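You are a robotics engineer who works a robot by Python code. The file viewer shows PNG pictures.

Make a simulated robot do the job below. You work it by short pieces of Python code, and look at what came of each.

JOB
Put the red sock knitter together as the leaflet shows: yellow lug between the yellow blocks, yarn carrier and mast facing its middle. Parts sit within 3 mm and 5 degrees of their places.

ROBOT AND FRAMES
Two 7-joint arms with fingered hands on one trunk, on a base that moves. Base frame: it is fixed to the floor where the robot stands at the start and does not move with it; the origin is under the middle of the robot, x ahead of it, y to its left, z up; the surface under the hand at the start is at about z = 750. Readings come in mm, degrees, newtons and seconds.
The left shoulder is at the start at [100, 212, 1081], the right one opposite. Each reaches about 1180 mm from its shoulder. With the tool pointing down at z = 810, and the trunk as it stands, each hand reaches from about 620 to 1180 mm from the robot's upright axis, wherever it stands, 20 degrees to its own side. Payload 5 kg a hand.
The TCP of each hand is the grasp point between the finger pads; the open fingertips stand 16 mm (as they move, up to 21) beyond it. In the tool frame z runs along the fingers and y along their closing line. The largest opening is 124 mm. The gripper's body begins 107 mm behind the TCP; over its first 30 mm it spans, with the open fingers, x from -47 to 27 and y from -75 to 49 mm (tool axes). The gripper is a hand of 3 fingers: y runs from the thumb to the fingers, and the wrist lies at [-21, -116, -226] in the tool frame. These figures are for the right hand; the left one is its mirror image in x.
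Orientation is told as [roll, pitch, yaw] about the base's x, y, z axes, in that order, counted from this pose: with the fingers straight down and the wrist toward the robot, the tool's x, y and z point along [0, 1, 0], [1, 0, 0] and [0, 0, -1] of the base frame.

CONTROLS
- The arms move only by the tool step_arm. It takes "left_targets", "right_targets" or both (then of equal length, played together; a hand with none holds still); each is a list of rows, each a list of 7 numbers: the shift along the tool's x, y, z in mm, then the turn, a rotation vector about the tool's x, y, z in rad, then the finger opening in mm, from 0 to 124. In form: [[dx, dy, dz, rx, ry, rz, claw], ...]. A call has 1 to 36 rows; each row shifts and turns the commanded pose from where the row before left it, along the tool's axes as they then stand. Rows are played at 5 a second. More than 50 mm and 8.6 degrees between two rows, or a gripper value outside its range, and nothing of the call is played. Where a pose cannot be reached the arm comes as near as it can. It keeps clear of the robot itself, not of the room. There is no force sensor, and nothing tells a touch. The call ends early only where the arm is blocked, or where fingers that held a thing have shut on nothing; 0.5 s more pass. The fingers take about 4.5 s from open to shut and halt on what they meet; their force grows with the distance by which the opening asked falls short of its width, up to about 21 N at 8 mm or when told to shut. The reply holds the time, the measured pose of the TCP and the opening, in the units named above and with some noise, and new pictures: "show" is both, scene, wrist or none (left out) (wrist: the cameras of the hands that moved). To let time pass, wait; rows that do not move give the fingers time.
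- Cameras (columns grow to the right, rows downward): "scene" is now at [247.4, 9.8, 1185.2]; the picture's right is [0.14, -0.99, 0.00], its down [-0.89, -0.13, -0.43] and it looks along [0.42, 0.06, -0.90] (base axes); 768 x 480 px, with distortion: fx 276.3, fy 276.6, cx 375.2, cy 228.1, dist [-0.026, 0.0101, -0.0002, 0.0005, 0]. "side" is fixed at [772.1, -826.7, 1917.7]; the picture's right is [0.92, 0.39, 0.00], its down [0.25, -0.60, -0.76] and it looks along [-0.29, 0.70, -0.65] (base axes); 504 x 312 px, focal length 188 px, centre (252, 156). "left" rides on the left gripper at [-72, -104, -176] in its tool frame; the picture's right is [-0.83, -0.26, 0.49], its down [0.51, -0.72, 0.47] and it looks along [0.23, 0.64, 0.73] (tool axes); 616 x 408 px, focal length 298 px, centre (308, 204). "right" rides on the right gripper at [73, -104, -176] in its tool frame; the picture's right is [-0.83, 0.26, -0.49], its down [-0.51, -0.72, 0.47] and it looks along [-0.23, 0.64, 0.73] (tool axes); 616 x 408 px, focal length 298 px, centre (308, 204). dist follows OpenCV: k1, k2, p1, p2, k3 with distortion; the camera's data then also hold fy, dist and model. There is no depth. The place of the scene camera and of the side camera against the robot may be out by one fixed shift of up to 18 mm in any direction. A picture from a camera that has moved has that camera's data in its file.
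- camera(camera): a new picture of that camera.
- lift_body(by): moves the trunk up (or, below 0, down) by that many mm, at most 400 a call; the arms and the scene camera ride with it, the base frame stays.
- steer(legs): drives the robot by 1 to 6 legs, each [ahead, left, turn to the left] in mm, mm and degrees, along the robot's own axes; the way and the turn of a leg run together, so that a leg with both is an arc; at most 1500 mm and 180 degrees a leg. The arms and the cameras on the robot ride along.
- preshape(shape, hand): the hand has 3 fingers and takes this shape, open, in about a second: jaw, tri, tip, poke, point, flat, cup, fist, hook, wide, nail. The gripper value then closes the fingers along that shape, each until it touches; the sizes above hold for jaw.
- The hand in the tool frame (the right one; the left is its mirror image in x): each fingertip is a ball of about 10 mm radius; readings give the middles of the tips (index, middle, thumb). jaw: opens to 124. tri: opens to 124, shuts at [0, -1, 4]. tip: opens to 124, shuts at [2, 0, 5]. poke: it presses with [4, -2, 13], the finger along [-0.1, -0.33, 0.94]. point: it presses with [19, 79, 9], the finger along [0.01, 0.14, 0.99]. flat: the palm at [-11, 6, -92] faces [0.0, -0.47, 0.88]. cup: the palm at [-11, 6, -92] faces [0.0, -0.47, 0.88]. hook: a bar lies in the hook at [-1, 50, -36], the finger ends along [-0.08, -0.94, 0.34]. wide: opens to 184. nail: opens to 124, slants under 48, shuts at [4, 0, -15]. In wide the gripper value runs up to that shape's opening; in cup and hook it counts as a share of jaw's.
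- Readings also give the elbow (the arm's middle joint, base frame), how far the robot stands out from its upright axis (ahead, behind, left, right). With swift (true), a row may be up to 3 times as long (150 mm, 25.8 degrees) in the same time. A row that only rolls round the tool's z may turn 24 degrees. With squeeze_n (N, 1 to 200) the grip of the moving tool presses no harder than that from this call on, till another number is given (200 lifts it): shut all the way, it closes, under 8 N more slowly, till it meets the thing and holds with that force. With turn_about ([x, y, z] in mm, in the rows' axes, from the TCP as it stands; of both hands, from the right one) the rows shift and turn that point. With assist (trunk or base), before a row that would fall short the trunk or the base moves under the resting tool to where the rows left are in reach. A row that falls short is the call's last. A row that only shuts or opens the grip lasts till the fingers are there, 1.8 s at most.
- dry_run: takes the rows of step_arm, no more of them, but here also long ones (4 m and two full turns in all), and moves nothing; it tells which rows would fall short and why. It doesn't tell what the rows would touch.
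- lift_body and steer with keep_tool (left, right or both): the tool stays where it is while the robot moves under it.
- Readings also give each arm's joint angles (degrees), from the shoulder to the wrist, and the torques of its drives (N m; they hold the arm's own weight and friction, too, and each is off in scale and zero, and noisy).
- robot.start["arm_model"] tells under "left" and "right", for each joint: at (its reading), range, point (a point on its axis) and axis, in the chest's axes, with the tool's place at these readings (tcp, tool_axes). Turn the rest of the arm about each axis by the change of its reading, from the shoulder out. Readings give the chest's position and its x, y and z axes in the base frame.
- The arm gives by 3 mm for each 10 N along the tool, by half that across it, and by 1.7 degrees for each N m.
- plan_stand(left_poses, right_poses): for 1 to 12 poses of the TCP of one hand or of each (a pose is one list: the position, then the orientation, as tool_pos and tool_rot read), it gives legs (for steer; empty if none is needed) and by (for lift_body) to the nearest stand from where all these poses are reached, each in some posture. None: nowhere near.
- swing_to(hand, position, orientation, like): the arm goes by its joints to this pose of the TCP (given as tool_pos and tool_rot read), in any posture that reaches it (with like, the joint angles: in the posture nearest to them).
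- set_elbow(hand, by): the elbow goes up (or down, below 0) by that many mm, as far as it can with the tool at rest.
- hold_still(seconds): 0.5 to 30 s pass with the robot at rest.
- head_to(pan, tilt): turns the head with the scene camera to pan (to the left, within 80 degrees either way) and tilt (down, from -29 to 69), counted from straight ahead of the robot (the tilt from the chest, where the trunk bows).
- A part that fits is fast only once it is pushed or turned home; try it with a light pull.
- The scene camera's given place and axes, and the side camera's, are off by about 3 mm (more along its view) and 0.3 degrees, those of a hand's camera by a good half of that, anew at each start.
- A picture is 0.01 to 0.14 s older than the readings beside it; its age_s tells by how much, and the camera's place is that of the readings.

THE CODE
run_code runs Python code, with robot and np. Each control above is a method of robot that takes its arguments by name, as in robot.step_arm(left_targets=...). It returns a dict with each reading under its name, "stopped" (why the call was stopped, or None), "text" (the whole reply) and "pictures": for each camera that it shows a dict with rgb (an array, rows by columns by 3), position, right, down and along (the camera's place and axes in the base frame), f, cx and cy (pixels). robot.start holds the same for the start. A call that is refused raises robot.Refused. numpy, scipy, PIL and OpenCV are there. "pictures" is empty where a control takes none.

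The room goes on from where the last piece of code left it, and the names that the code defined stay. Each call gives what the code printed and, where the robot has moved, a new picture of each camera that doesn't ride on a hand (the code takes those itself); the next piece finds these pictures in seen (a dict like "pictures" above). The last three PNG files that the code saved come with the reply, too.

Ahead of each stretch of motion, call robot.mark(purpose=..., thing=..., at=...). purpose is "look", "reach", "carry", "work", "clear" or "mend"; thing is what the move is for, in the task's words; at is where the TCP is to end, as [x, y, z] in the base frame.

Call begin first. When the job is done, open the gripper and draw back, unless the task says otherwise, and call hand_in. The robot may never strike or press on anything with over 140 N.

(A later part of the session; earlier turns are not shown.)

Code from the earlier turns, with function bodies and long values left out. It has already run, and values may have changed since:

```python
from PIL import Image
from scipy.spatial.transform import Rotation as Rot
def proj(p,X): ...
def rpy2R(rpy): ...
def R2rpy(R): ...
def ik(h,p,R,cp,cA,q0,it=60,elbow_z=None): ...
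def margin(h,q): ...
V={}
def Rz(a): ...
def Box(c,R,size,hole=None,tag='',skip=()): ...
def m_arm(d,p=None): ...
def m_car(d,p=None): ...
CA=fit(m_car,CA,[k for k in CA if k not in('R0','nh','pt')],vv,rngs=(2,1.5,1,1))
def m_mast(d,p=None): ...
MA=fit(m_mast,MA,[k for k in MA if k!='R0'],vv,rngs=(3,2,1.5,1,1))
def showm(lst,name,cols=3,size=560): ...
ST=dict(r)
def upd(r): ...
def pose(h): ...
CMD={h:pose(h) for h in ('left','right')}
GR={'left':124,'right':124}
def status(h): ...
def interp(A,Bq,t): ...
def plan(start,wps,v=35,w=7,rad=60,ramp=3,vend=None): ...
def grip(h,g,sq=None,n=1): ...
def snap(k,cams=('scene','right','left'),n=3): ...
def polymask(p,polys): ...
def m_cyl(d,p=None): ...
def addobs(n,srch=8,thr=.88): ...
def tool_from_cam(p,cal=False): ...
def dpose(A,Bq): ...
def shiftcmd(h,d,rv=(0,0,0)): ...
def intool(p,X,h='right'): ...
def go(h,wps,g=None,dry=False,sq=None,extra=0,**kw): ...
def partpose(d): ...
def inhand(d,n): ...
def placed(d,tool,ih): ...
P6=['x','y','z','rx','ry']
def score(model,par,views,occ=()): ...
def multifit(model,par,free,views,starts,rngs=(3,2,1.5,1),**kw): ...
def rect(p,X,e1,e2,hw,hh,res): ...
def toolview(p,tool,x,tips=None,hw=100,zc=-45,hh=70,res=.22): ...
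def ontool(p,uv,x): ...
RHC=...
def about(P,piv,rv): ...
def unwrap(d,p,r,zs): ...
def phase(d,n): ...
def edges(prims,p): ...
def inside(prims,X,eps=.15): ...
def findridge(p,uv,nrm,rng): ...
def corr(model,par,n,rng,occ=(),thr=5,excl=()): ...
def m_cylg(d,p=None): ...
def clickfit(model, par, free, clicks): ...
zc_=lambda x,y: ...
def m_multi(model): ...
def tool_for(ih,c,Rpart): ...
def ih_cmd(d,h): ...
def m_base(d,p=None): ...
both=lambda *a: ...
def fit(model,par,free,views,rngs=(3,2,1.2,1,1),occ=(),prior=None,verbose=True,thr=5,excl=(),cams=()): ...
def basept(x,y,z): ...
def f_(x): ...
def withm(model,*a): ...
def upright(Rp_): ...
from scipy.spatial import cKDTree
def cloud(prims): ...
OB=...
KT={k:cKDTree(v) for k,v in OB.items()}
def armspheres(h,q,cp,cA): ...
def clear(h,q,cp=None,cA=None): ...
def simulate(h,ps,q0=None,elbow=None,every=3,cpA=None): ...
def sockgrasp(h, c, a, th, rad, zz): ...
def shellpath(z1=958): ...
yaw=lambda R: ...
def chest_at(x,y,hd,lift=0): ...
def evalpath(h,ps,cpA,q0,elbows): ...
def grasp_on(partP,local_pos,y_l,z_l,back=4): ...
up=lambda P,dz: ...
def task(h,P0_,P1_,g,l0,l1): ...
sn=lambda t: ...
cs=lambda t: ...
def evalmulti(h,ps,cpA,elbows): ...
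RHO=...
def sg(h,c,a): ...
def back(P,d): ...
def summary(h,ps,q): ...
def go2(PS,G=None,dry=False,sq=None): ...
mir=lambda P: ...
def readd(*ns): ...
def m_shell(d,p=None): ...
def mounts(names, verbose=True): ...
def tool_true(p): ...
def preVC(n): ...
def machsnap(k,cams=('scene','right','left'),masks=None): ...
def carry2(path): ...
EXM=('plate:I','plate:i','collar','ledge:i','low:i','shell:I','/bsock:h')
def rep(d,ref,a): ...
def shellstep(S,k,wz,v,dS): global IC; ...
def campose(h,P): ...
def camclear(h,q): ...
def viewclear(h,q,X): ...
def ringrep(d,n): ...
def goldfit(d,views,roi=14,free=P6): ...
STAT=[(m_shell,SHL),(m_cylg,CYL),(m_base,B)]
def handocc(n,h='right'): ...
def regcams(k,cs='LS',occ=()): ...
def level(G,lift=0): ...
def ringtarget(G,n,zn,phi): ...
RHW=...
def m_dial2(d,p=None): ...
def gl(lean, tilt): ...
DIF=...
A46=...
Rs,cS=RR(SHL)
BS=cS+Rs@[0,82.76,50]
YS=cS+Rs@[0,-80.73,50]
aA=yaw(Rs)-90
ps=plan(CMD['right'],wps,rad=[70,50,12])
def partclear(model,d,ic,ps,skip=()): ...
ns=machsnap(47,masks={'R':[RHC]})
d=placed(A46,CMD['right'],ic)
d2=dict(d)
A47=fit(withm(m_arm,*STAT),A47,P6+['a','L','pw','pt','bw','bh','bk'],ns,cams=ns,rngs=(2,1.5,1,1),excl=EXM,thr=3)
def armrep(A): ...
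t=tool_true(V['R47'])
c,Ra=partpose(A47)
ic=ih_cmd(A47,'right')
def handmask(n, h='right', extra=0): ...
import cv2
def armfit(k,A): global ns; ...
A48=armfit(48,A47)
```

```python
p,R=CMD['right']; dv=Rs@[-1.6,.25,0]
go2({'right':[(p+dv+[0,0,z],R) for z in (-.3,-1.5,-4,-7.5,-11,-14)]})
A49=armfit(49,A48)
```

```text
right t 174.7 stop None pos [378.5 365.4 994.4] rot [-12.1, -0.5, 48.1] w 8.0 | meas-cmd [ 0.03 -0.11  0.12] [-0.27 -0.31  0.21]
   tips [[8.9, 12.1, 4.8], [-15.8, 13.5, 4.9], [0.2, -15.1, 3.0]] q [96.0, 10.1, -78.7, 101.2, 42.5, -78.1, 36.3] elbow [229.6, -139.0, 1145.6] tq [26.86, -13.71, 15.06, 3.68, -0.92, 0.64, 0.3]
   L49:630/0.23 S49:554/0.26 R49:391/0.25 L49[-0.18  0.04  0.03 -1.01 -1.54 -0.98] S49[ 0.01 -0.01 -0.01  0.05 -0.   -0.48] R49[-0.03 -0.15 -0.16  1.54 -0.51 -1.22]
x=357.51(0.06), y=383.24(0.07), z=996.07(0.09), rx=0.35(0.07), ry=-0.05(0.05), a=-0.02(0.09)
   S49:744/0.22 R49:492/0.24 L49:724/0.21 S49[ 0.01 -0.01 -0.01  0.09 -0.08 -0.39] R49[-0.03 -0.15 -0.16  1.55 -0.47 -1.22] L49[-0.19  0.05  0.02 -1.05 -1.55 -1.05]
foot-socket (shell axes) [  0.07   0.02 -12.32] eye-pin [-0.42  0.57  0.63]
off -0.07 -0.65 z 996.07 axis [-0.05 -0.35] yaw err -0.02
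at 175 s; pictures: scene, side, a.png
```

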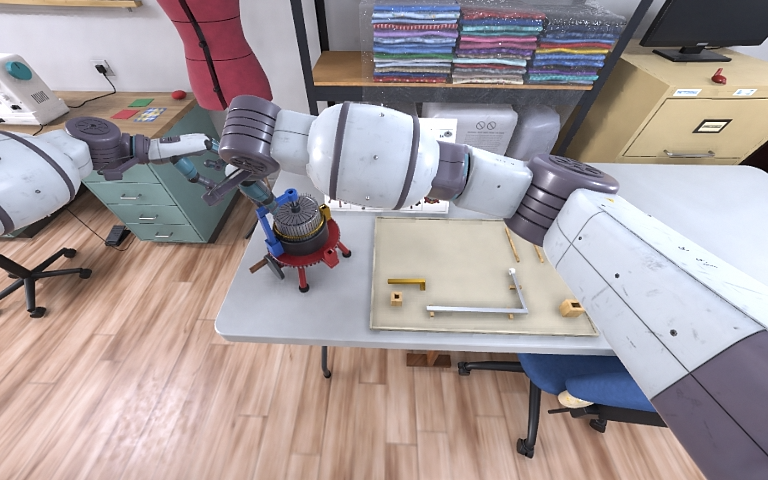

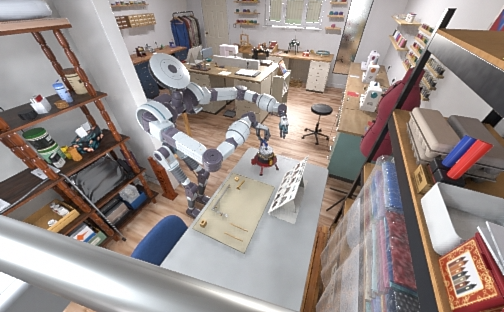

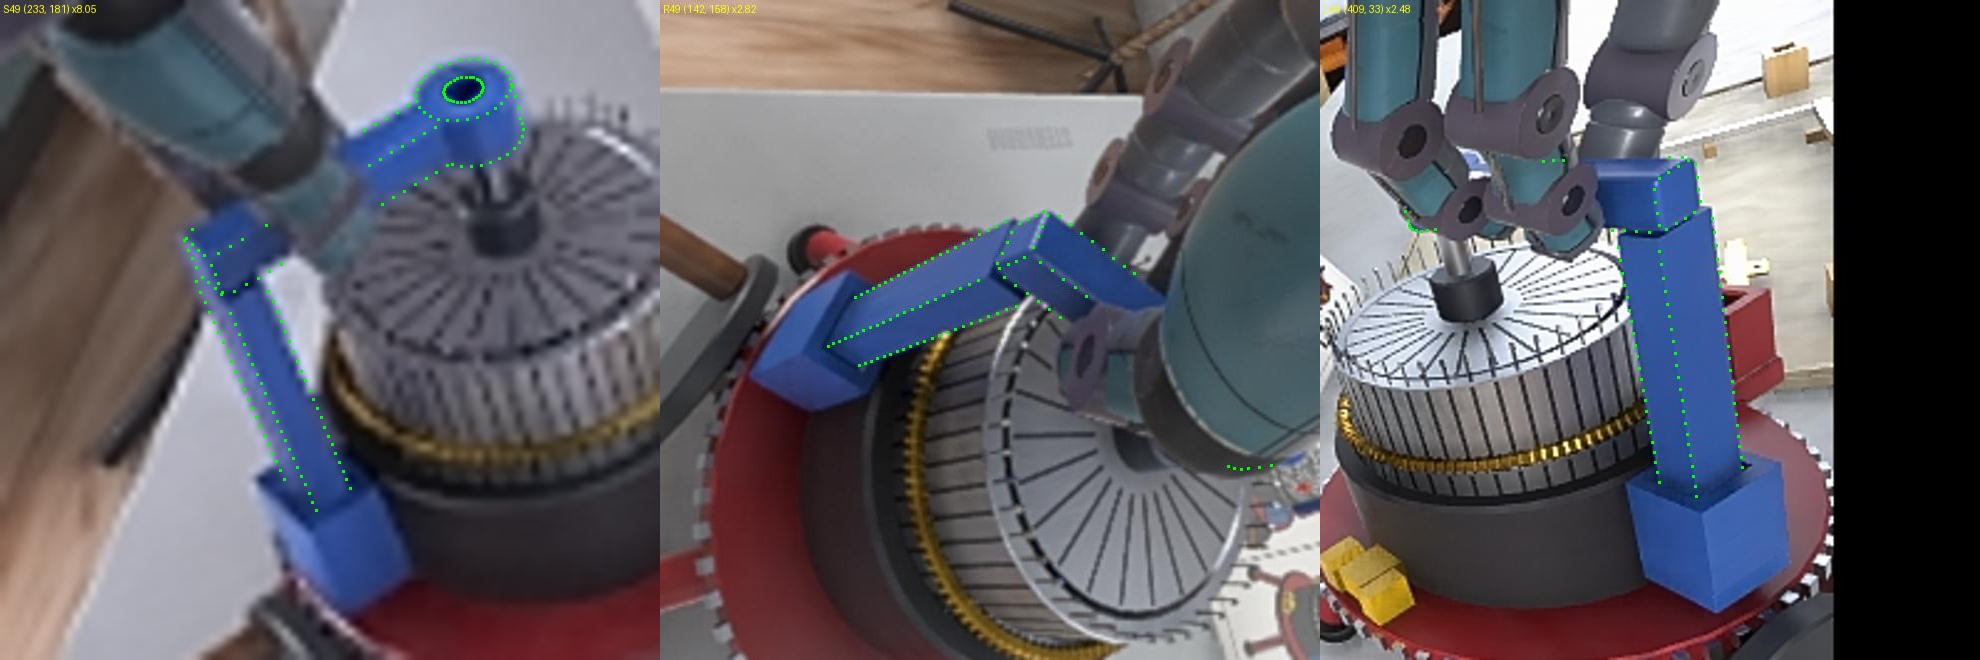

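```python
p,R=CMD['right']; dv=Rs@[.25,-.1,0]
go2({'right':[(p+dv+[0,0,z],R) for z in (-1.5,-4,-7)]})
lag=pose('right')[0][2]-CMD['right'][0][2]; print('lag',lag)
if lag<2.5:
    go('right',[up(CMD['right'],-18)],v=4.5,ramp=1)
A50=armfit(50,A49)
```

```text
right t 175.6 stop None pos [378.7 366.3 987.3] rot [-12.1, -0.5, 48.1] w 8.0 | meas-cmd [-0.01  0.67  0.02] [-0.27 -0.31  0.21]
   tips [[8.9, 12.1, 4.8], [-15.8, 13.5, 4.9], [0.2, -15.1, 3.0]] q [96.2, 10.2, -79.6, 101.1, 42.3, -77.3, 36.7] elbow [230.2, -140.2, 1142.6] tq [27.79, -13.48, 15.02, 3.68, -0.98, 0.63, 0.36]
lag 0.023761543976661414
right t 176.9 stop None pos [379.1 366.1 970.4] rot [-12.1, -0.6, 48.1] w 8.2 | meas-cmd [0.39 0.47 1.12] [-0.19 -0.38  0.2 ]
   tips [[8.9, 12.1, 4.8], [-15.8, 13.5, 4.9], [0.2, -15.1, 3.0]] q [95.1, 10.3, -80.2, 100.7, 41.1, -76.4, 36.7] elbow [227.3, -141.1, 1132.8] tq [24.37, -14.16, 12.77, 2.88, 0.0, 0.43, 0.31]
   L50:549/0.20 S50:541/0.24 R50:368/0.24 L50[-0.19  0.05  0.01 -0.91 -1.48 -0.79] S50[ 0.01 -0.02 -0.01  0.06  0.02 -0.46] R50[-0.07 -0.15 -0.12  0.96  0.8  -0.54]
x=358.04(0.07), y=383.69(0.08), z=973.55(0.11), rx=0.24(0.09), ry=0.14(0.07), a=0.48(0.12)
   S50:689/0.22 R50:453/0.24 L50:628/0.20 S50[ 0.01 -0.02 -0.01  0.07  0.02 -0.4 ] R50[-0.07 -0.17 -0.11  0.92  0.82 -0.72] L50[-0.19  0.05  0.01 -0.91 -1.5  -0.77]
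foot-socket (shell axes) [  0.32   0.08 -34.84] eye-pin [  0.93   0.52 -21.99]
off 0.45 -0.20 z 973.55 axis [ 0.14 -0.24] yaw err 0.48
at 177 s; pictures: scene, side, a.png
```

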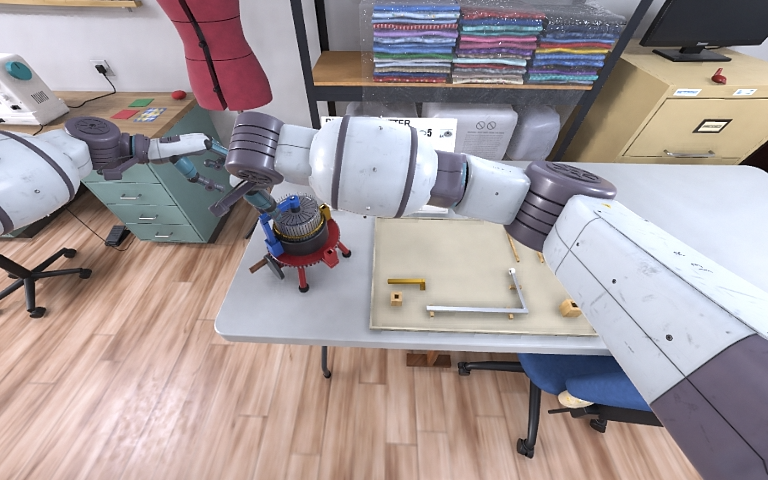

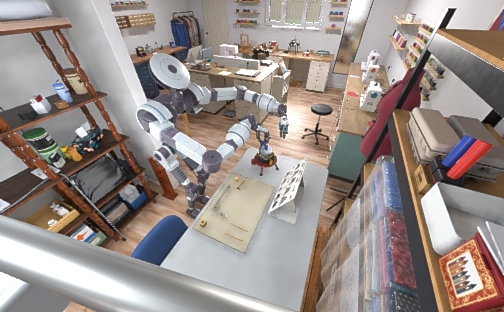

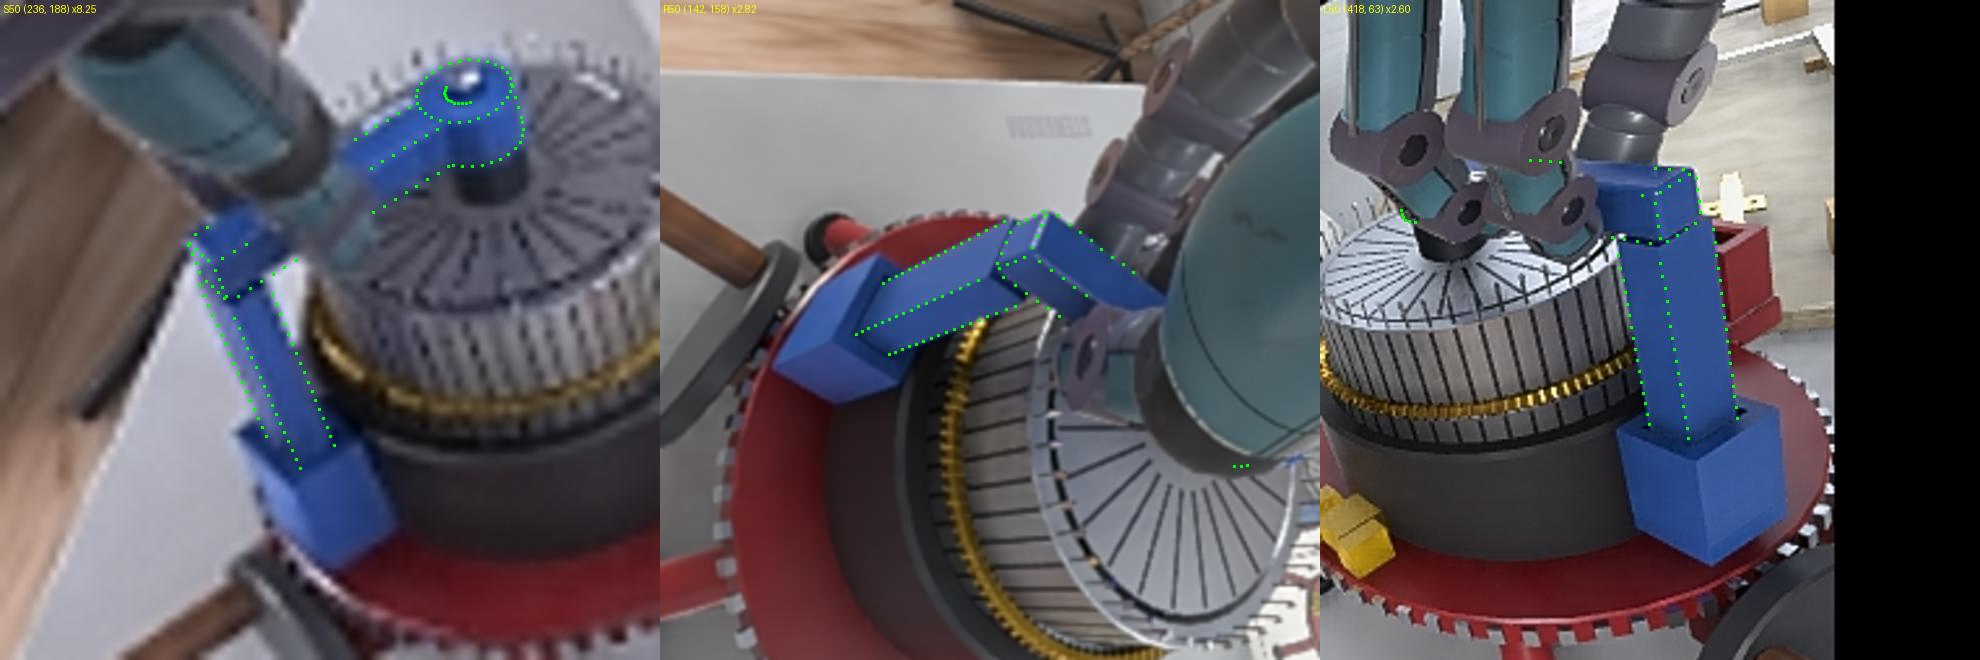

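```python
cpA=(np.array(ST['chest position']),ST['chest axes']); q0=np.array(ST['right_joint angles'])
OB['dial']=np.r_[cloud(m_dial2(DIF)),cloud(m_arm(A50))]; KT['dial']=cKDTree(OB['dial'])
C1=fit(m_car,CA,P6+['a'],['R36','R37','R38','R39','R43','R44','S0','S36','S39','L36'],rngs=(2,1.5,1),thr=4,excl=['L36/post']); 
CP=partpose(C1); print(CP)
aC=yaw(Rs)+90
CF=(np.r_[YS[:2],890.6-35+99.3],Rz(aC))
def chain(h,ps,q):
    mm=(999,);cl=(999,);cc=(999,)
    for i,(p,R) in enumerate(ps):
        q,e,pts=ik(h,p,R,*cpA,q,it=25); m=margin(h,q) if e<1 else (-e,margin(h,q)[1]); mm=min(mm,(round(m[0]),m[1],i)); cl=min(cl,clear(h,q,*cpA)+(i,)); cc=min(cc,(camclear(h,q),i))
    return q,'m%s c%s cam%s el%s q%s'%(mm,cl,cc,pts[3].round(),q.round())
for th in (30,45,60,75,85):
    g=([0,0,-30],[0,-1,0],[sn(th),0,-cs(th)])
    Pg=grasp_on(CP,*g); Pp=grasp_on(CF,*g)
    ps=plan(CMD['right'],[up(CMD['right'],60),up(Pg,180),Pg]); q1,s1=chain('right',ps,q0)
    ps2=plan(Pg,[up(Pg,150),up(Pp,70),Pp]); q2,s2=chain('right',ps2,q1)
    print(th,len(ps),s1,'\n    ',len(ps2),s2)
```

```text
x=314.00(0.05), y=-2.81(0.06), z=778.65(0.09), rx=0.33(0.09), ry=0.99(0.15), a=-0.02(0.05)
   R36:135/0.26 R37:137/0.18 R38:139/0.20 R39:129/0.16 R43:126/0.25 R44:130/0.29 S0:136/0.24 S36:134/0.09 S39:135/0.11 L36:43/0.26 
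(array([314.  ,  -2.81, 778.65]), array([[-0.03,  1.  , -0.09],
       [-0.16, -0.1 , -0.98],
       [-0.99, -0.02,  0.16]]))
30 27 m(7, 7, 26) c(37, 'table', 20, 26) cam(50, 16) el[  69. -393. 1053.] q[  74.   43.  -73.   83.  124.  -83. -165.] 
     28 m(8, 7, 0) c(45, 'table', 20, 0) cam(35, 11) el[ 231. -231. 1246.] q[ 111.   21. -107.   77.  125.  -33.   -3.]
45 27 m(23, 7, 25) c(53, 'car', 22, 26) cam(29, 16) el[  92. -379. 1066.] q[  78.   41.  -75.   86.  115.  -86. -149.] 
     28 m(23, 7, 0) c(60, 'car', 22, 0) cam(7, 11) el[ 218. -233. 1168.] q[100.  22. -93.  69. 133. -44. -11.]
60 27 m(19, 6, 20) c(59, 'car', 22, 26) cam(6, 17) el[ 120. -352. 1075.] q[  82.   37.  -78.   87.  107.  -91. -135.] 
     28 m(18, 6, 5) c(67, 'car', 22, 0) cam(-20, 11) el[ 206. -214. 1114.] q[ 92.  19. -84.  60. 141. -54. -15.]
75 27 m(11, 6, 20) c(66, 'car', 22, 26) cam(-16, 17) el[ 149. -315. 1081.] q[  85.   32.  -81.   85.  101.  -98. -123.] 
     28 m(8, 6, 7) c(73, 'car', 22, 0) cam(-45, 11) el[ 195. -184. 1072.] q[ 86.  15. -77.  51. 149. -63. -17.]
85 27 m(5, 6, 20) c(63, 'car', 19, 26) cam(-30, 17) el[ 166. -285. 1084.] q[  86.   28.  -83.   83.   99. -103. -117.] 
     28 m(0, 6, 9) c(56, 'leaflet', 8, 18) cam(-57, 11) el[ 189. -159. 1050.] q[ 83.  12. -73.  44. 154. -69. -17.]
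at 177 s; pictures: none, as the robot has not moved
```

```python
for th in (34,38):
    g=([0,0,-26],[0,-1,0],[sn(th),0,-cs(th)])
    Pg=grasp_on(CP,*g); Pp=grasp_on(CF,*g)
    ps=plan(CMD['right'],[up(CMD['right'],55),(Pg[0]+[15,40,130],interp(CMD['right'],Pg,.8)[1]),up(Pg,45)],rad=[30,70]); q1,s1=chain('right',ps+plan(ps[-1],[Pg]),q0)
    print(th,R2rpy(Pg[1]),R2rpy(Pp[1]),len(ps),s1)
    for f,dz in ((0,60),(.15,80),(.4,120),(.7,150)):
        ps2=plan(Pg,[up(Pg,40),(Pg[0]+[20,20,dz+20],interp(Pg,Pp,f)[1]),up(Pp,85),up(Pp,45),Pp],rad=[20,60,30,5]); q2,s2=chain('right',ps2,q1)
        print('    ',f,len(ps2),s2)
```

```text
34 [-46.77  -1.02 174.38] [34.    0.   47.24] 23 m(11, 7, 25) c(46, 'table', 22, 26) cam(51, 15) el[  78. -395. 1067.] q[  77.   44.  -76.   84.  123.  -82. -161.]
     0 28 m(11, 7, 0) c(54, 'table', 22, 0) cam(31, 10) el[ 230. -232. 1237.] q[ 109.   21. -105.   75.  131.  -35.   -7.]
     0.15 27 m(11, 7, 0) c(54, 'table', 22, 0) cam(31, 10) el[ 230. -232. 1236.] q[ 109.   21. -105.   75.  130.  -35.   -7.]
     0.4 26 m(11, 7, 0) c(55, 'table', 22, 0) cam(31, 10) el[ 229. -233. 1232.] q[ 109.   22. -104.   75.  129.  -36.   -6.]
     0.7 28 m(11, 7, 0) c(54, 'table', 22, 0) cam(33, 10) el[ 227. -236. 1222.] q[ 107.   22. -101.   75.  126.  -37.   -5.]
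38 [-42.77  -1.02 174.38] [38.    0.   47.24] 23 m(15, 7, 25) c(50, 'table', 22, 26) cam(48, 15) el[  84. -391. 1070.] q[  78.   43.  -77.   85.  121.  -83. -157.]
     0 28 m(15, 7, 0) c(59, 'table', 22, 0) cam(23, 11) el[ 226. -234. 1214.] q[ 106.   22. -101.   73.  132.  -38.   -9.]
     0.15 27 m(15, 7, 0) c(59, 'table', 22, 0) cam(24, 9) el[ 226. -234. 1214.] q[ 106.   22. -101.   73.  132.  -38.   -9.]
     0.4 26 m(15, 7, 0) c(59, 'table', 22, 0) cam(24, 9) el[ 226. -235. 1211.] q[ 106.   22. -100.   73.  131.  -39.   -8.]
     0.7 28 m(15, 7, 0) c(59, 'table', 22, 0) cam(26, 10) el[ 224. -236. 1204.] q[105.  22. -98.  73. 129. -39.  -7.]
at 177 s; pictures: none, as the robot has not moved
```

```python
th=37; gC=([0,0,-26],[0,-1,0],[sn(th),0,-cs(th)])
Pg=grasp_on(CP,*gC); Pp=grasp_on(CF,*gC)
ps=plan(CMD['right'],[up(CMD['right'],55),(Pg[0]+[15,40,130],interp(CMD['right'],Pg,.8)[1]),up(Pg,45)],rad=[30,70]); q1,s1=chain('right',ps+plan(ps[-1],[Pg]),q0); print(s1)
print(R2rpy(interp(Pg,Pp,.4)[1]))
for mid in ([-20,0,120],[-30,0,115],[-20,10,105],[-10,10,90],[-20,20,110]):
    ps2=plan(Pg,[up(Pg,40),(Pg[0]+[50,70,170],rpy2R(mid)),up(Pp,85),up(Pp,45),Pp],rad=[20,150,30,5]); q2,s2=chain('right',ps2,q1)
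    print('    ',mid,len(ps2),s2)
go2({'right':ps},dry=True)
```

```text
m(14, 7, 25) c(49, 'table', 22, 26) cam(49, 15) el[  82. -392. 1070.] q[  78.   43.  -76.   85.  122.  -83. -158.]
[-13.61 -25.04 125.27]
     [-20, 0, 120] 27 m(14, 7, 0) c(58, 'table', 22, 0) cam(35, 9) el[ 215. -239. 1166.] q[ 99.  22. -88.  73. 116. -44.  -1.]
     [-30, 0, 115] 28 m(14, 7, 0) c(58, 'table', 22, 0) cam(49, 7) el[ 212. -238. 1152.] q[ 97.  22. -85.  73. 113. -46.  -0.]
     [-20, 10, 105] 29 m(14, 7, 0) c(58, 'table', 22, 0) cam(41, 8) el[ 206. -235. 1130.] q[ 94.  22. -79.  73. 108. -49.   1.]
     [-10, 10, 90] 29 m(14, 7, 0) c(58, 'table', 22, 0) cam(39, 9) el[ 206. -235. 1132.] q[ 94.  22. -80.  73. 108. -49.   1.]
     [-20, 20, 110] 29 m(14, 7, 0) c(58, 'table', 22, 0) cam(34, 9) el[ 202. -232. 1117.] q[ 92.  21. -76.  73. 105. -51.   2.]
23 rows: every row is in reach
right fingertips at the last pose, as now bent (base frame): [[304.0, 18.0, 813.0], [306.0, 36.0, 830.0], [332.0, 20.0, 820.0]]
at 177 s; pictures: scene, side
```

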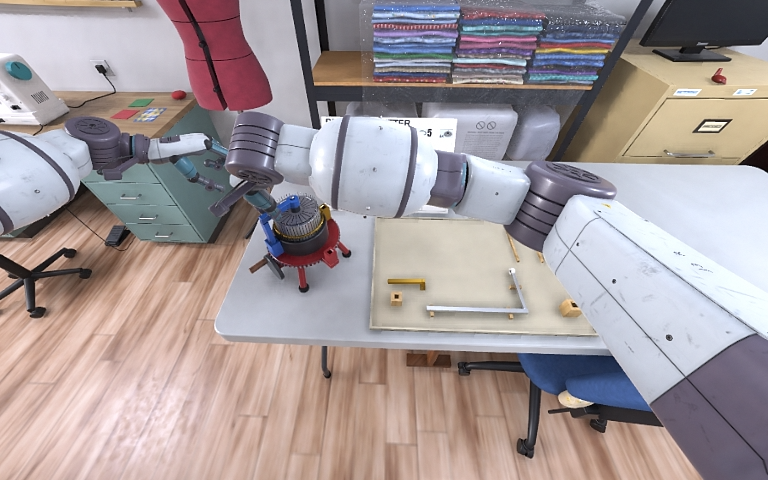

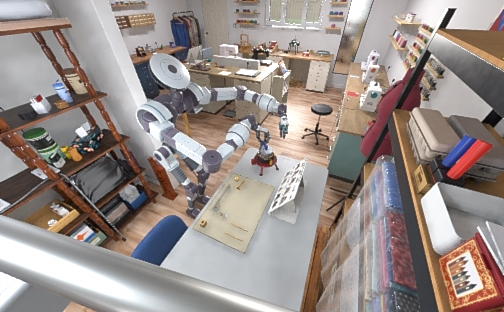

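```python
robot.mark(purpose='work',thing='blue arm',at=[float(x) for x in up(CMD['right'],-2.5)[0]])
go2({'right':[up(CMD['right'],-2.5)]})
ic=ih_cmd(A50,'right')
A51=armfit(51,A50)
```

```text
right t 177.3 stop None pos [379.4 366.2 970.1] rot [-12.0, -0.8, 48.1] w 8.3 | meas-cmd [0.69 0.57 3.32] [ 0.02 -0.44  0.21]
   tips [[8.9, 12.1, 4.8], [-15.8, 13.5, 4.9], [0.2, -15.1, 3.0]] q [95.0, 10.3, -80.1, 100.7, 41.0, -76.3, 36.7] elbow [227.3, -141.1, 1132.8] tq [22.54, -14.16, 11.34, 2.82, 0.2, 0.33, 0.32]
   L51:562/0.21 S51:544/0.23 R51:371/0.24 L51[-0.18  0.04  0.01 -0.98 -1.48 -1.  ] S51[ 0.01 -0.01 -0.01  0.1  -0.02 -0.45] R51[-0.05 -0.14 -0.11  1.1   0.81 -0.5 ]
x=358.49(0.06), y=383.25(0.07), z=974.21(0.09), rx=0.44(0.09), ry=0.29(0.07), a=0.08(0.13)
   S51:693/0.23 R51:448/0.24 L51:638/0.21 S51[ 0.01 -0.01 -0.01  0.11 -0.02 -0.36] R51[-0.05 -0.15 -0.11  1.1   0.79 -0.56] L51[-0.18  0.04  0.02 -0.99 -1.47 -1.02]
foot-socket (shell axes) [  0.57   0.5  -34.17] eye-pin [  1.08   0.04 -22.06]
off 0.91 -0.63 z 974.21 axis [ 0.43 -0.67] yaw err 0.57
at 177 s; pictures: scene, side, a.png
```

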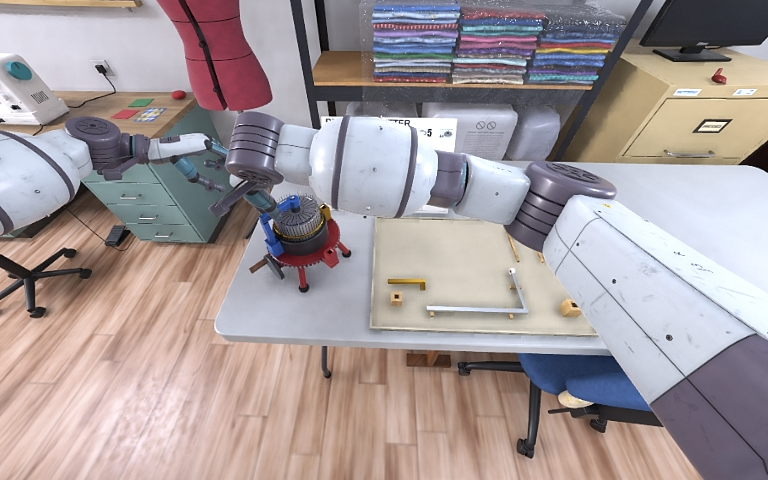

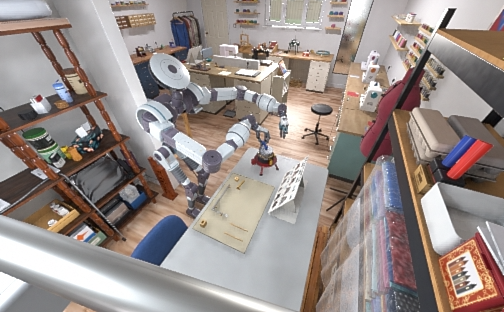

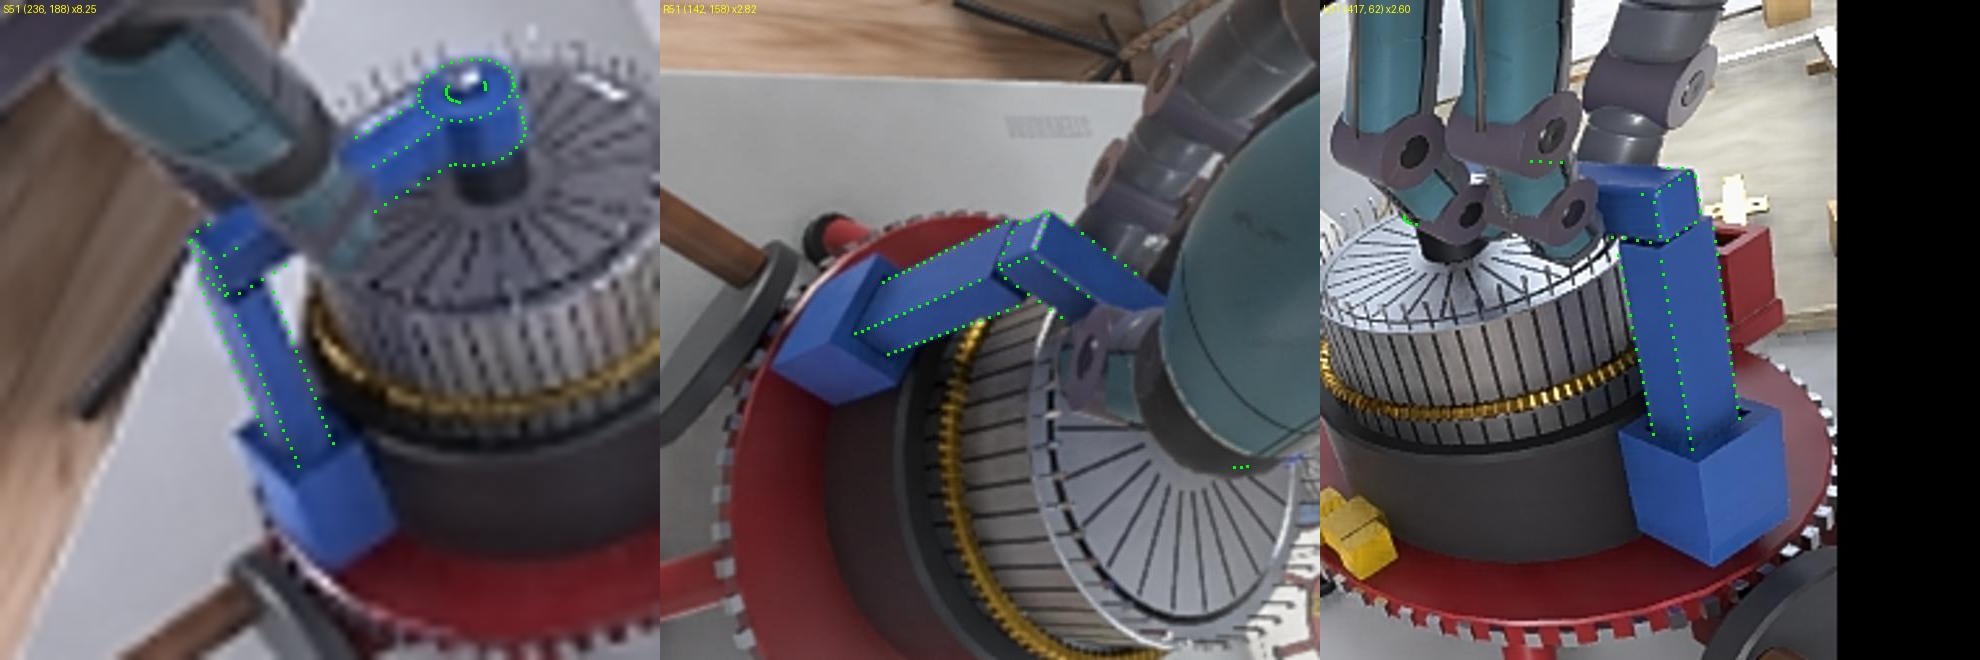

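```python
t=tool_true(V['R49']); 
robot.mark(purpose='clear',thing='blue arm',at=[float(x) for x in up(CMD['right'],60)[0]])
P=up(CMD['right'],3.5)
go2({'right':[P,P]},{'right':[14,24]})
CMD['right']=(CMD['right'][0]+[-.3,1,0],CMD['right'][1])
ps=plan(CMD['right'],[up(CMD['right'],62),(Pg[0]+[15,40,135],interp(CMD['right'],Pg,.8)[1]),up(Pg,50)],rad=[30,70])
def tipclear(ps,w=25):
    return [min(round(t_.query(p+np.array([[8,w,5],[-16,w,5],[0,-w,4],[8,w+30,-25],[-16,w+30,-25]])@R.T)[0].min()-12) for t_ in KT.values()) for p,R in ps]
print(tipclear(ps))
assert min(tipclear(ps)[2:])>12
robot.mark(purpose='reach',thing='yarn carrier',at=[float(x) for x in Pg[0]])
go2({'right':ps})
r=upd(robot.preshape(shape='tip',hand='right')); GR['right']=124; status('right')
ns=machsnap(52,masks={'R':[RHW]})
im=Image.fromarray(V['R52']['rgb']); im.resize((im.width*2,im.height*2),Image.BICUBIC).save('R.png')
showm([(m_car,C1,ns,{'pad':20})],'a.png')
```

```text
right t 178.7 stop None pos [379.5 366.1 969.7] rot [-12.1, -0.4, 48.1] w 24.1 | meas-cmd [ 0.79  0.47 -0.58] [-0.34 -0.24  0.21]
   tips [[8.4, 21.2, 4.7], [-16.1, 22.1, 4.3], [0.4, -23.0, 4.3]] q [95.0, 10.3, -80.2, 100.7, 41.0, -76.4, 36.7] elbow [227.3, -141.1, 1132.8] tq [27.2, -14.19, 14.52, 3.5, -0.74, 0.49, 0.33]
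[5, 13, 33, 32, 25, 26, 28, 28, 30, 36, 49, 66, 74, 83, 93, 106, 106, 90, 71, 52, 41, 35, 30]
right t 183.6 stop None pos [317.7  17.2 828.3] rot [-43.8, -1.2, 174.3] w 23.4 | meas-cmd [ 1.48 -2.78  0.94] [ 0.05  0.17 -0.09]
   tips [[8.4, 21.2, 4.7], [-16.1, 22.1, 4.3], [0.4, -23.0, 4.3]] q [79.4, 45.2, -73.4, 89.4, 122.5, -84.9, -153.8] elbow [80.9, -402.1, 1081.9] tq [23.81, -4.75, 12.98, 5.2, 1.58, -0.21, 0.37]
right t 184.5 stop None pos [317.   17.2 827.7] rot [-43.7, -0.9, 174.7] w 118.1 | meas-cmd [ 0.78 -2.78  0.34] [-0.08 -0.11  0.32]
   tips [[1.4, 69.9, 3.5], [-13.0, -4.2, -54.2], [-0.1, -70.1, 2.7]] q [79.5, 45.1, -73.5, 89.5, 122.1, -85.0, -154.0] elbow [80.9, -402.1, 1081.9] tq [23.01, -4.73, 13.14, 5.13, 1.58, -0.31, 0.33]
at 185 s; pictures: scene, side, R.png, a.png
```

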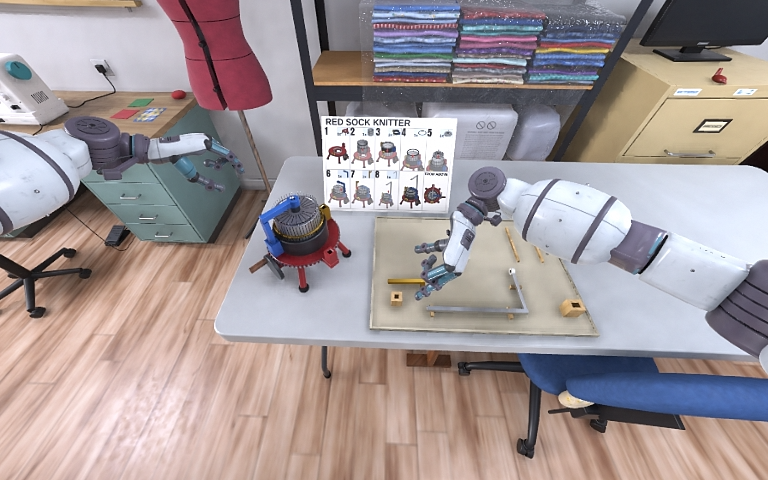

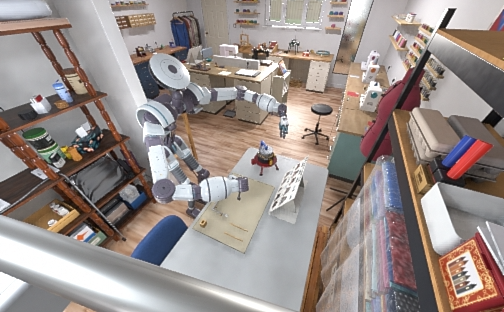

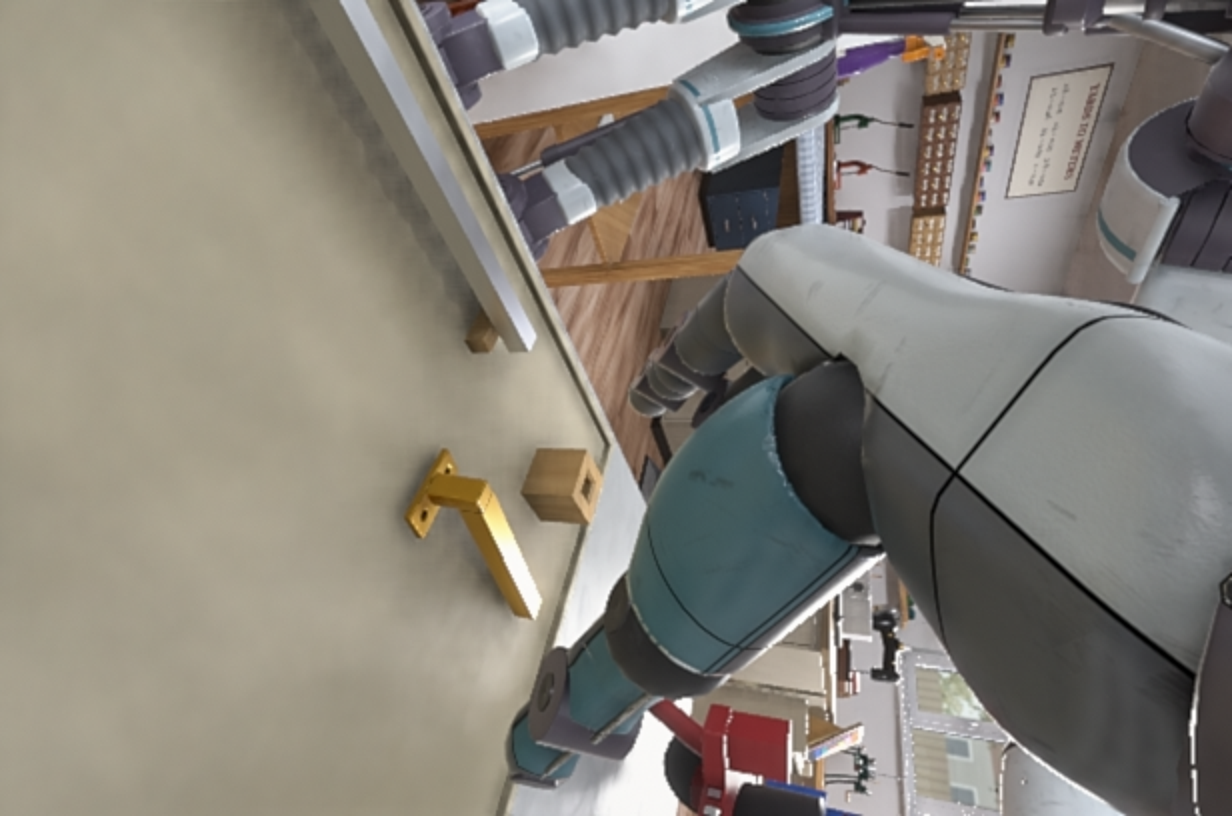

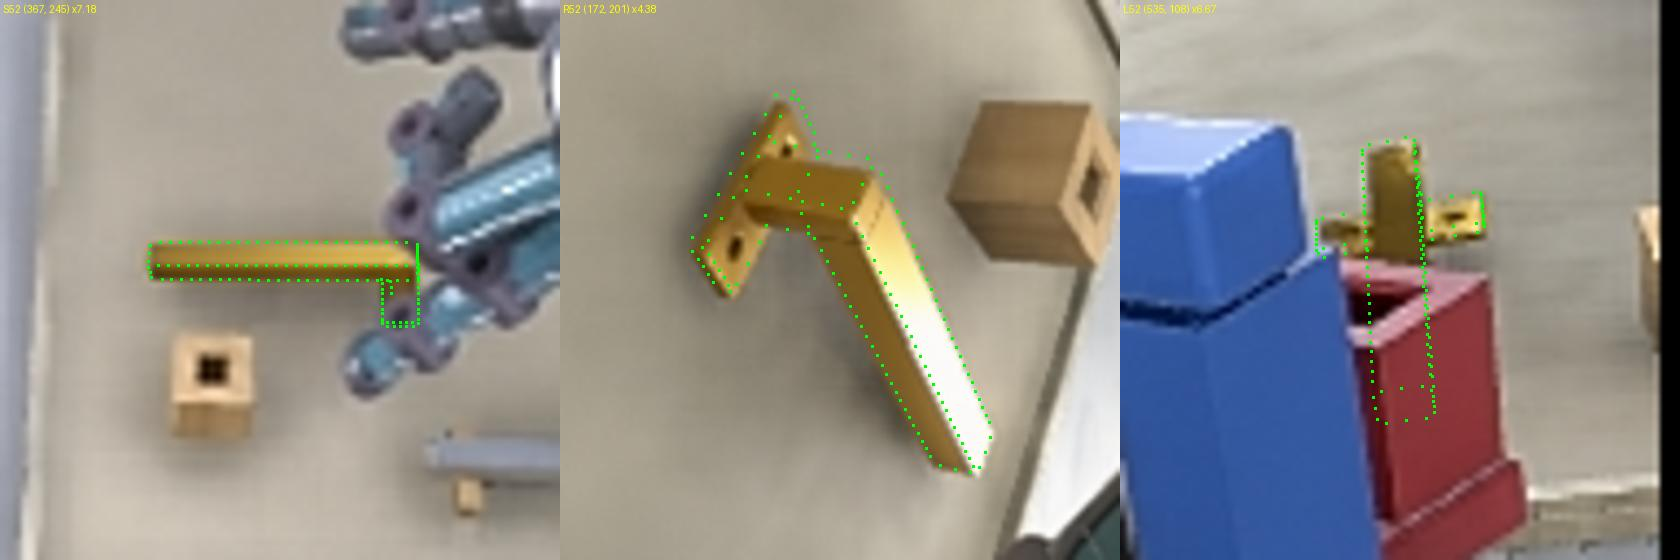

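```python
AF=fit(withm(m_arm,*STAT),A50,P6+['a'],['S52','L52'],cams=['S52','L52'],rngs=(2,1.5,1),excl=EXM,thr=3); armrep(AF)
STAT.append((m_arm,AF))
def m_hold(d,p=None):
    return [Box(np.array([d['x'],d['y'],d['z']+d['h']/2]),Rz(d['a']),[d['w'],d['t'],d['h']],tag='hold')|{'ns':(7,7,9)}]
HC=dict(x=266,y=77,z=759.5,a=0,w=26,t=26,h=36)
old=['R36','R37','R38','R39','R43','S0','S36']
HC=fit(m_hold,HC,['x','y','a','w','t','h'],old,rngs=(4,3,2,1.5,1),thr=3)
C2=fit(withm(m_car,(m_hold,HC),(m_mast,MA),*STAT),C1,P6+['a'],old+['R52'],cams=['R52'],rngs=(4,3,2),excl=EXM,thr=3)
C2=fit(withm(m_car,(m_hold,HC),(m_mast,MA),*STAT),C2,P6+['a','L','n','pt','pw','ph','pz','nh'],old+['R52'],cams=['R52'],rngs=(2,1.5,1,1),excl=EXM,thr=3)
t=tool_true(V['R52']); print(t[0]-CMD['right'][0],t[0]-pose('right')[0],np.degrees(Rot.from_matrix(t[1]@CMD['right'][1].T).as_rotvec()))
showm([(withm(m_car,(m_hold,HC)),C2,['R52','R36','S0'],{'pad':8}),(m_mast,MA,['R52'],{}),(m_arm,AF,['L52','S52'],{'pad':25})],'a.png',size=600)
print(partpose(C2)[0]+partpose(C2)[1]@[0,0,-26], cloud(m_car(C2))[:,2].min())
```

```text
x=358.66(0.08), y=382.60(0.13), z=974.64(0.10), rx=1.40(0.12), ry=0.42(0.09), a=0.26(0.09)
   S52:746/0.22 L52:752/0.23 S52[-0.02 -0.01  0.01 -0.1  -0.07 -0.43] L52[-0.19  0.05  0.02 -1.09 -1.61 -0.91]
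foot-socket (shell axes) [  1.32   0.93 -33.71] eye-pin [  0.44  -0.37 -22.33]
off 1.07 -1.28 z 974.64 axis [ 0.42 -1.4 ] yaw err 0.27
x=266.02(0.04), y=74.95(0.09), a=-2.51(0.18), w=27.05(0.08), t=28.43(0.14), h=33.78(0.10)
   R36:53/0.31 R37:57/0.15 R38:53/0.15 R39:58/0.16 R43:39/0.27 S0:53/0.28 S36:56/0.33 
x=313.83(0.04), y=-3.01(0.06), z=779.02(0.08), rx=0.28(0.05), ry=0.72(0.13), a=0.03(0.03)
   R36:383/0.26 R37:345/0.19 R38:344/0.21 R39:356/0.23 R43:1073/0.46 S0:855/0.31 S36:1240/0.41 R52:297/0.27 R52[ 0.08 -0.01 -0.35 -1.62  0.33  3.56]
x=313.67(0.05), y=-2.57(0.11), z=779.51(0.10), rx=0.01(0.08), ry=0.04(0.13), a=0.05(0.04), L=98.56(0.22), n=16.57(0.10), pt=2.22(0.10), pw=31.94(0.09), ph=13.93(0.14), pz=-6.92(0.14), nh=6.41(0.24)
   R36:362/0.23 R37:314/0.14 R38:304/0.14 R39:316/0.17 R43:957/0.28 S0:757/0.22 S36:1118/0.23 R52:283/0.18 R52[ 0.04  0.14 -0.21 -2.02  0.77  4.02]
[-1.8  -3.09  2.4 ] [-2.58 -0.31  2.07] [-0.33 -0.12  0.33]
[316.14  22.96 775.24] 758.3610394942684
at 185 s; pictures: a.png
```

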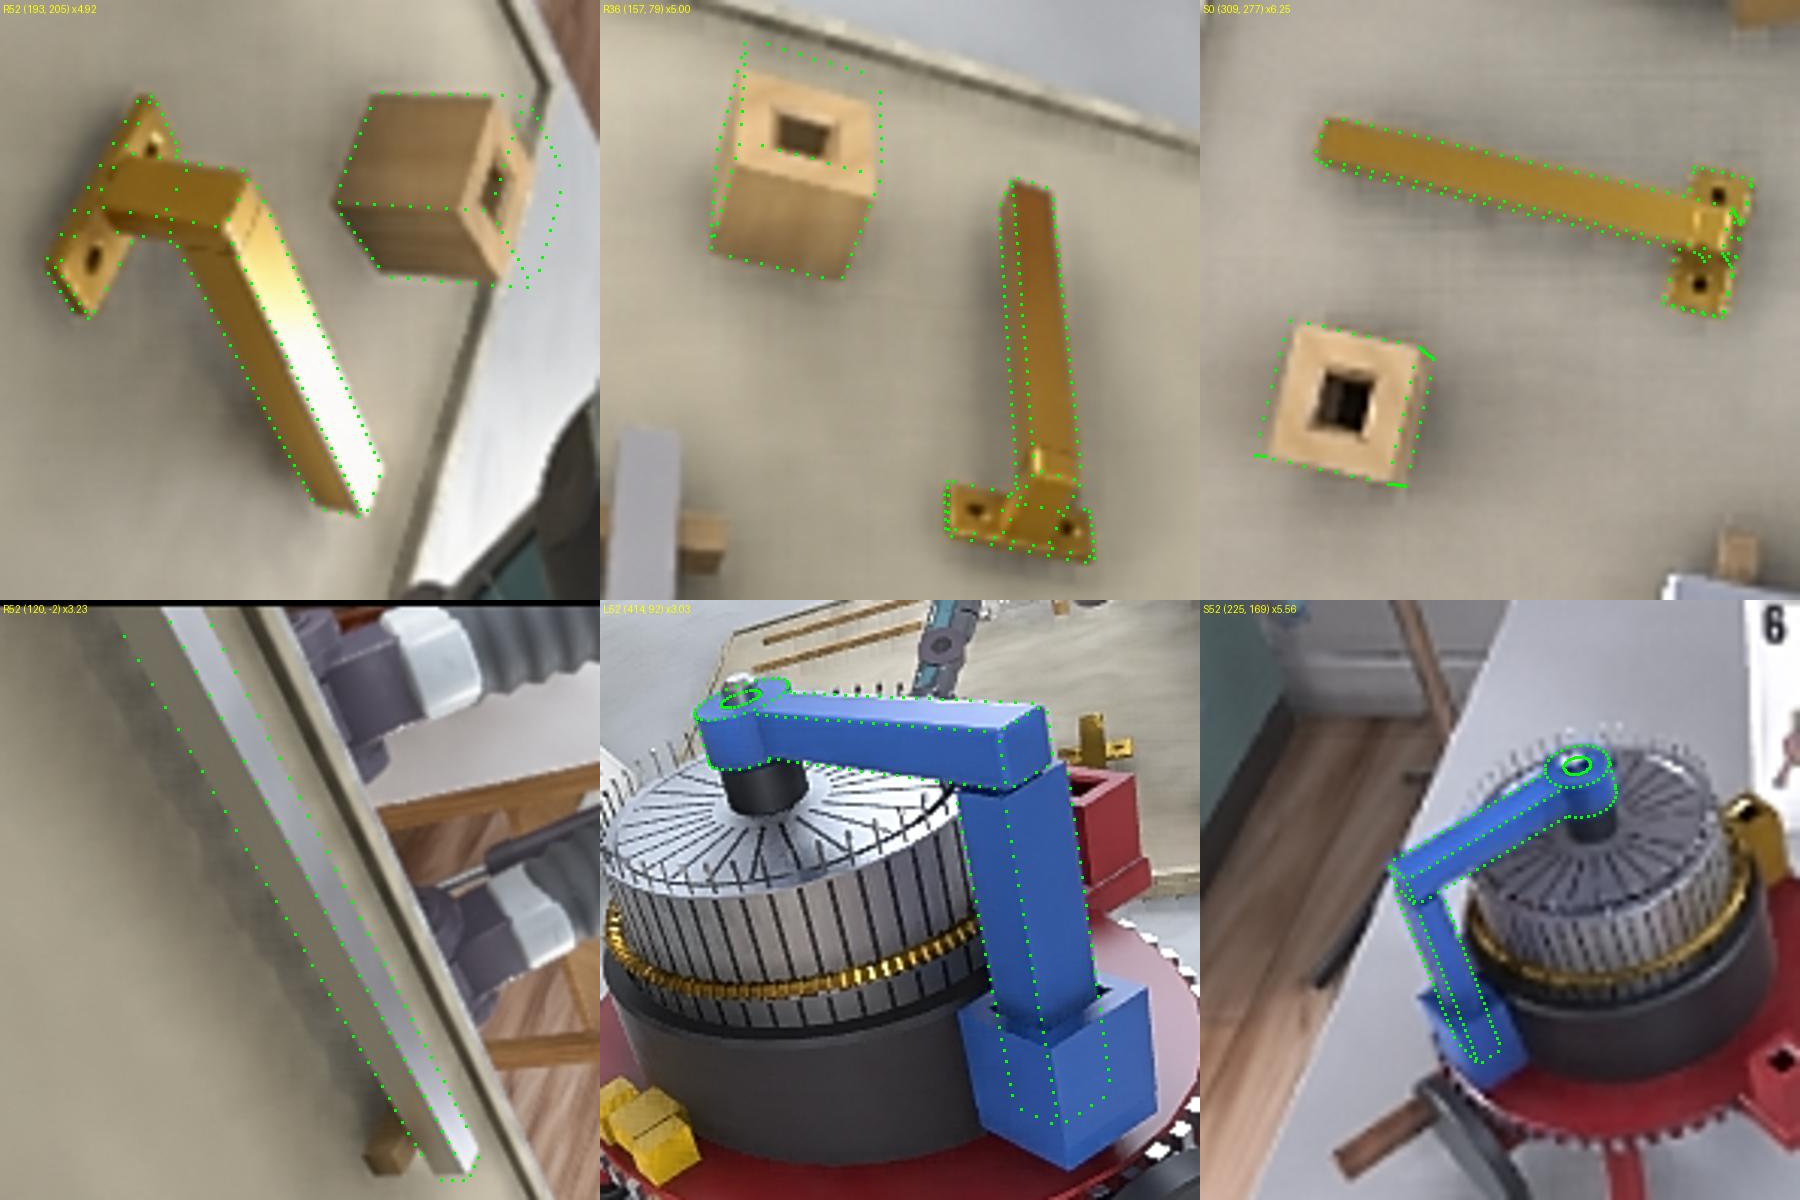

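```python
HC.update(h=27,w=27,t=27)
HC=fit(m_hold,HC,['x','y','a','w','t','h','z'],old,rngs=(4,3,2,1.5,1),thr=3)
M2=dict(MA)
for it in range(2):
    C2=fit(withm(m_car,(m_hold,HC),(m_mast,M2),*STAT[:3]),C2,P6+['a','L','n','pt','pw','ph','pz','nh'],old+['R52'],cams=['R52'],rngs=(2,1.5,1),excl=EXM,thr=3)
    M2=fit(m_mast,M2,P6+['a','L'],old+['R52','R44','R46','L36'],rngs=(2,1.5,1),thr=3,excl=['L36/post'])
    HC=fit(m_hold,HC,['x','y','a','w','t','h','z'],old+['R52'],rngs=(1.5,1),thr=3)
t=tool_true(V['R52']); print(t[0]-CMD['right'][0],t[0]-pose('right')[0],np.degrees(Rot.from_matrix(t[1]@CMD['right'][1].T).as_rotvec()))
showm([(withm(m_car,(m_hold,HC)),C2,['R52','R36','S0'],{'pad':8}),(m_mast,M2,['R52','R36','R43'],{})],'a.png',size=600)
print(partpose(C2)[0]+partpose(C2)[1]@[0,0,-26], cloud(m_car(C2))[:,2].min())
```

```text
x=266.06(0.04), y=74.63(0.09), a=-2.25(0.16), w=27.10(0.06), t=27.27(0.11), h=27.88(0.11), z=759.31(0.13)
   R36:69/0.29 R37:69/0.12 R38:68/0.12 R39:69/0.11 R43:59/0.35 S0:56/0.19 S36:70/0.18 
x=313.68(0.05), y=-2.45(0.11), z=779.54(0.10), rx=0.02(0.08), ry=0.04(0.13), a=0.08(0.04), L=98.39(0.21), n=16.60(0.10), pt=2.25(0.10), pw=31.99(0.09), ph=13.91(0.14), pz=-6.82(0.14), nh=6.44(0.24)
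   R36:378/0.24 R37:327/0.14 R38:318/0.13 R39:329/0.15 R43:831/0.27 S0:684/0.20 S36:1007/0.19 R52:308/0.21 R52[ 0.12 -0.03 -0.12 -1.76 -0.16  3.96]
x=238.97(0.02), y=0.84(0.12), z=773.50(0.06), rx=-0.14(0.03), ry=-0.45(0.08), a=0.08(0.01), L=248.19(0.13)
   R36:136/0.23 R37:121/0.15 R38:120/0.15 R39:124/0.19 R43:228/0.21 S0:286/0.20 S36:264/0.19 R52:102/0.13 R44:216/0.24 R46:232/0.24 L36:104/0.55 
x=266.09(0.03), y=74.72(0.07), a=-2.17(0.15), w=27.13(0.05), t=27.20(0.11), h=27.92(0.09), z=759.13(0.09)
   R36:69/0.28 R37:69/0.15 R38:68/0.17 R39:69/0.14 R43:59/0.35 S0:58/0.18 S36:70/0.18 R52:67/0.16 
x=313.69(0.05), y=-2.43(0.11), z=779.52(0.10), rx=0.01(0.08), ry=0.05(0.13), a=0.08(0.04), L=98.41(0.21), n=16.60(0.10), pt=2.25(0.09), pw=32.00(0.09), ph=13.91(0.14), pz=-6.82(0.14), nh=6.46(0.24)
   R36:383/0.23 R37:330/0.15 R38:321/0.13 R39:328/0.16 R43:827/0.28 S0:686/0.20 S36:1004/0.18 R52:308/0.16 R52[ 0.13 -0.03 -0.14 -1.74 -0.16  3.98]
x=238.97(0.02), y=0.82(0.12), z=773.52(0.06), rx=-0.14(0.03), ry=-0.44(0.08), a=0.08(0.01), L=248.18(0.13)
   R36:136/0.24 R37:121/0.15 R38:120/0.15 R39:125/0.19 R43:228/0.21 S0:286/0.20 S36:264/0.19 R52:102/0.12 R44:217/0.23 R46:232/0.24 L36:103/0.55 
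x=266.10(0.03), y=74.75(0.07), a=-2.17(0.15), w=27.13(0.05), t=27.20(0.11), h=27.93(0.09), z=759.10(0.09)
   R36:69/0.28 R37:69/0.15 R38:68/0.16 R39:69/0.13 R43:59/0.35 S0:58/0.18 S36:70/0.17 R52:67/0.15 
[-1.38 -3.68  2.98] [-2.16 -0.9   2.65] [-0.14 -0.1   0.28]
[316.16  23.1  775.24] 758.3906218241635
at 185 s; pictures: a.png
```

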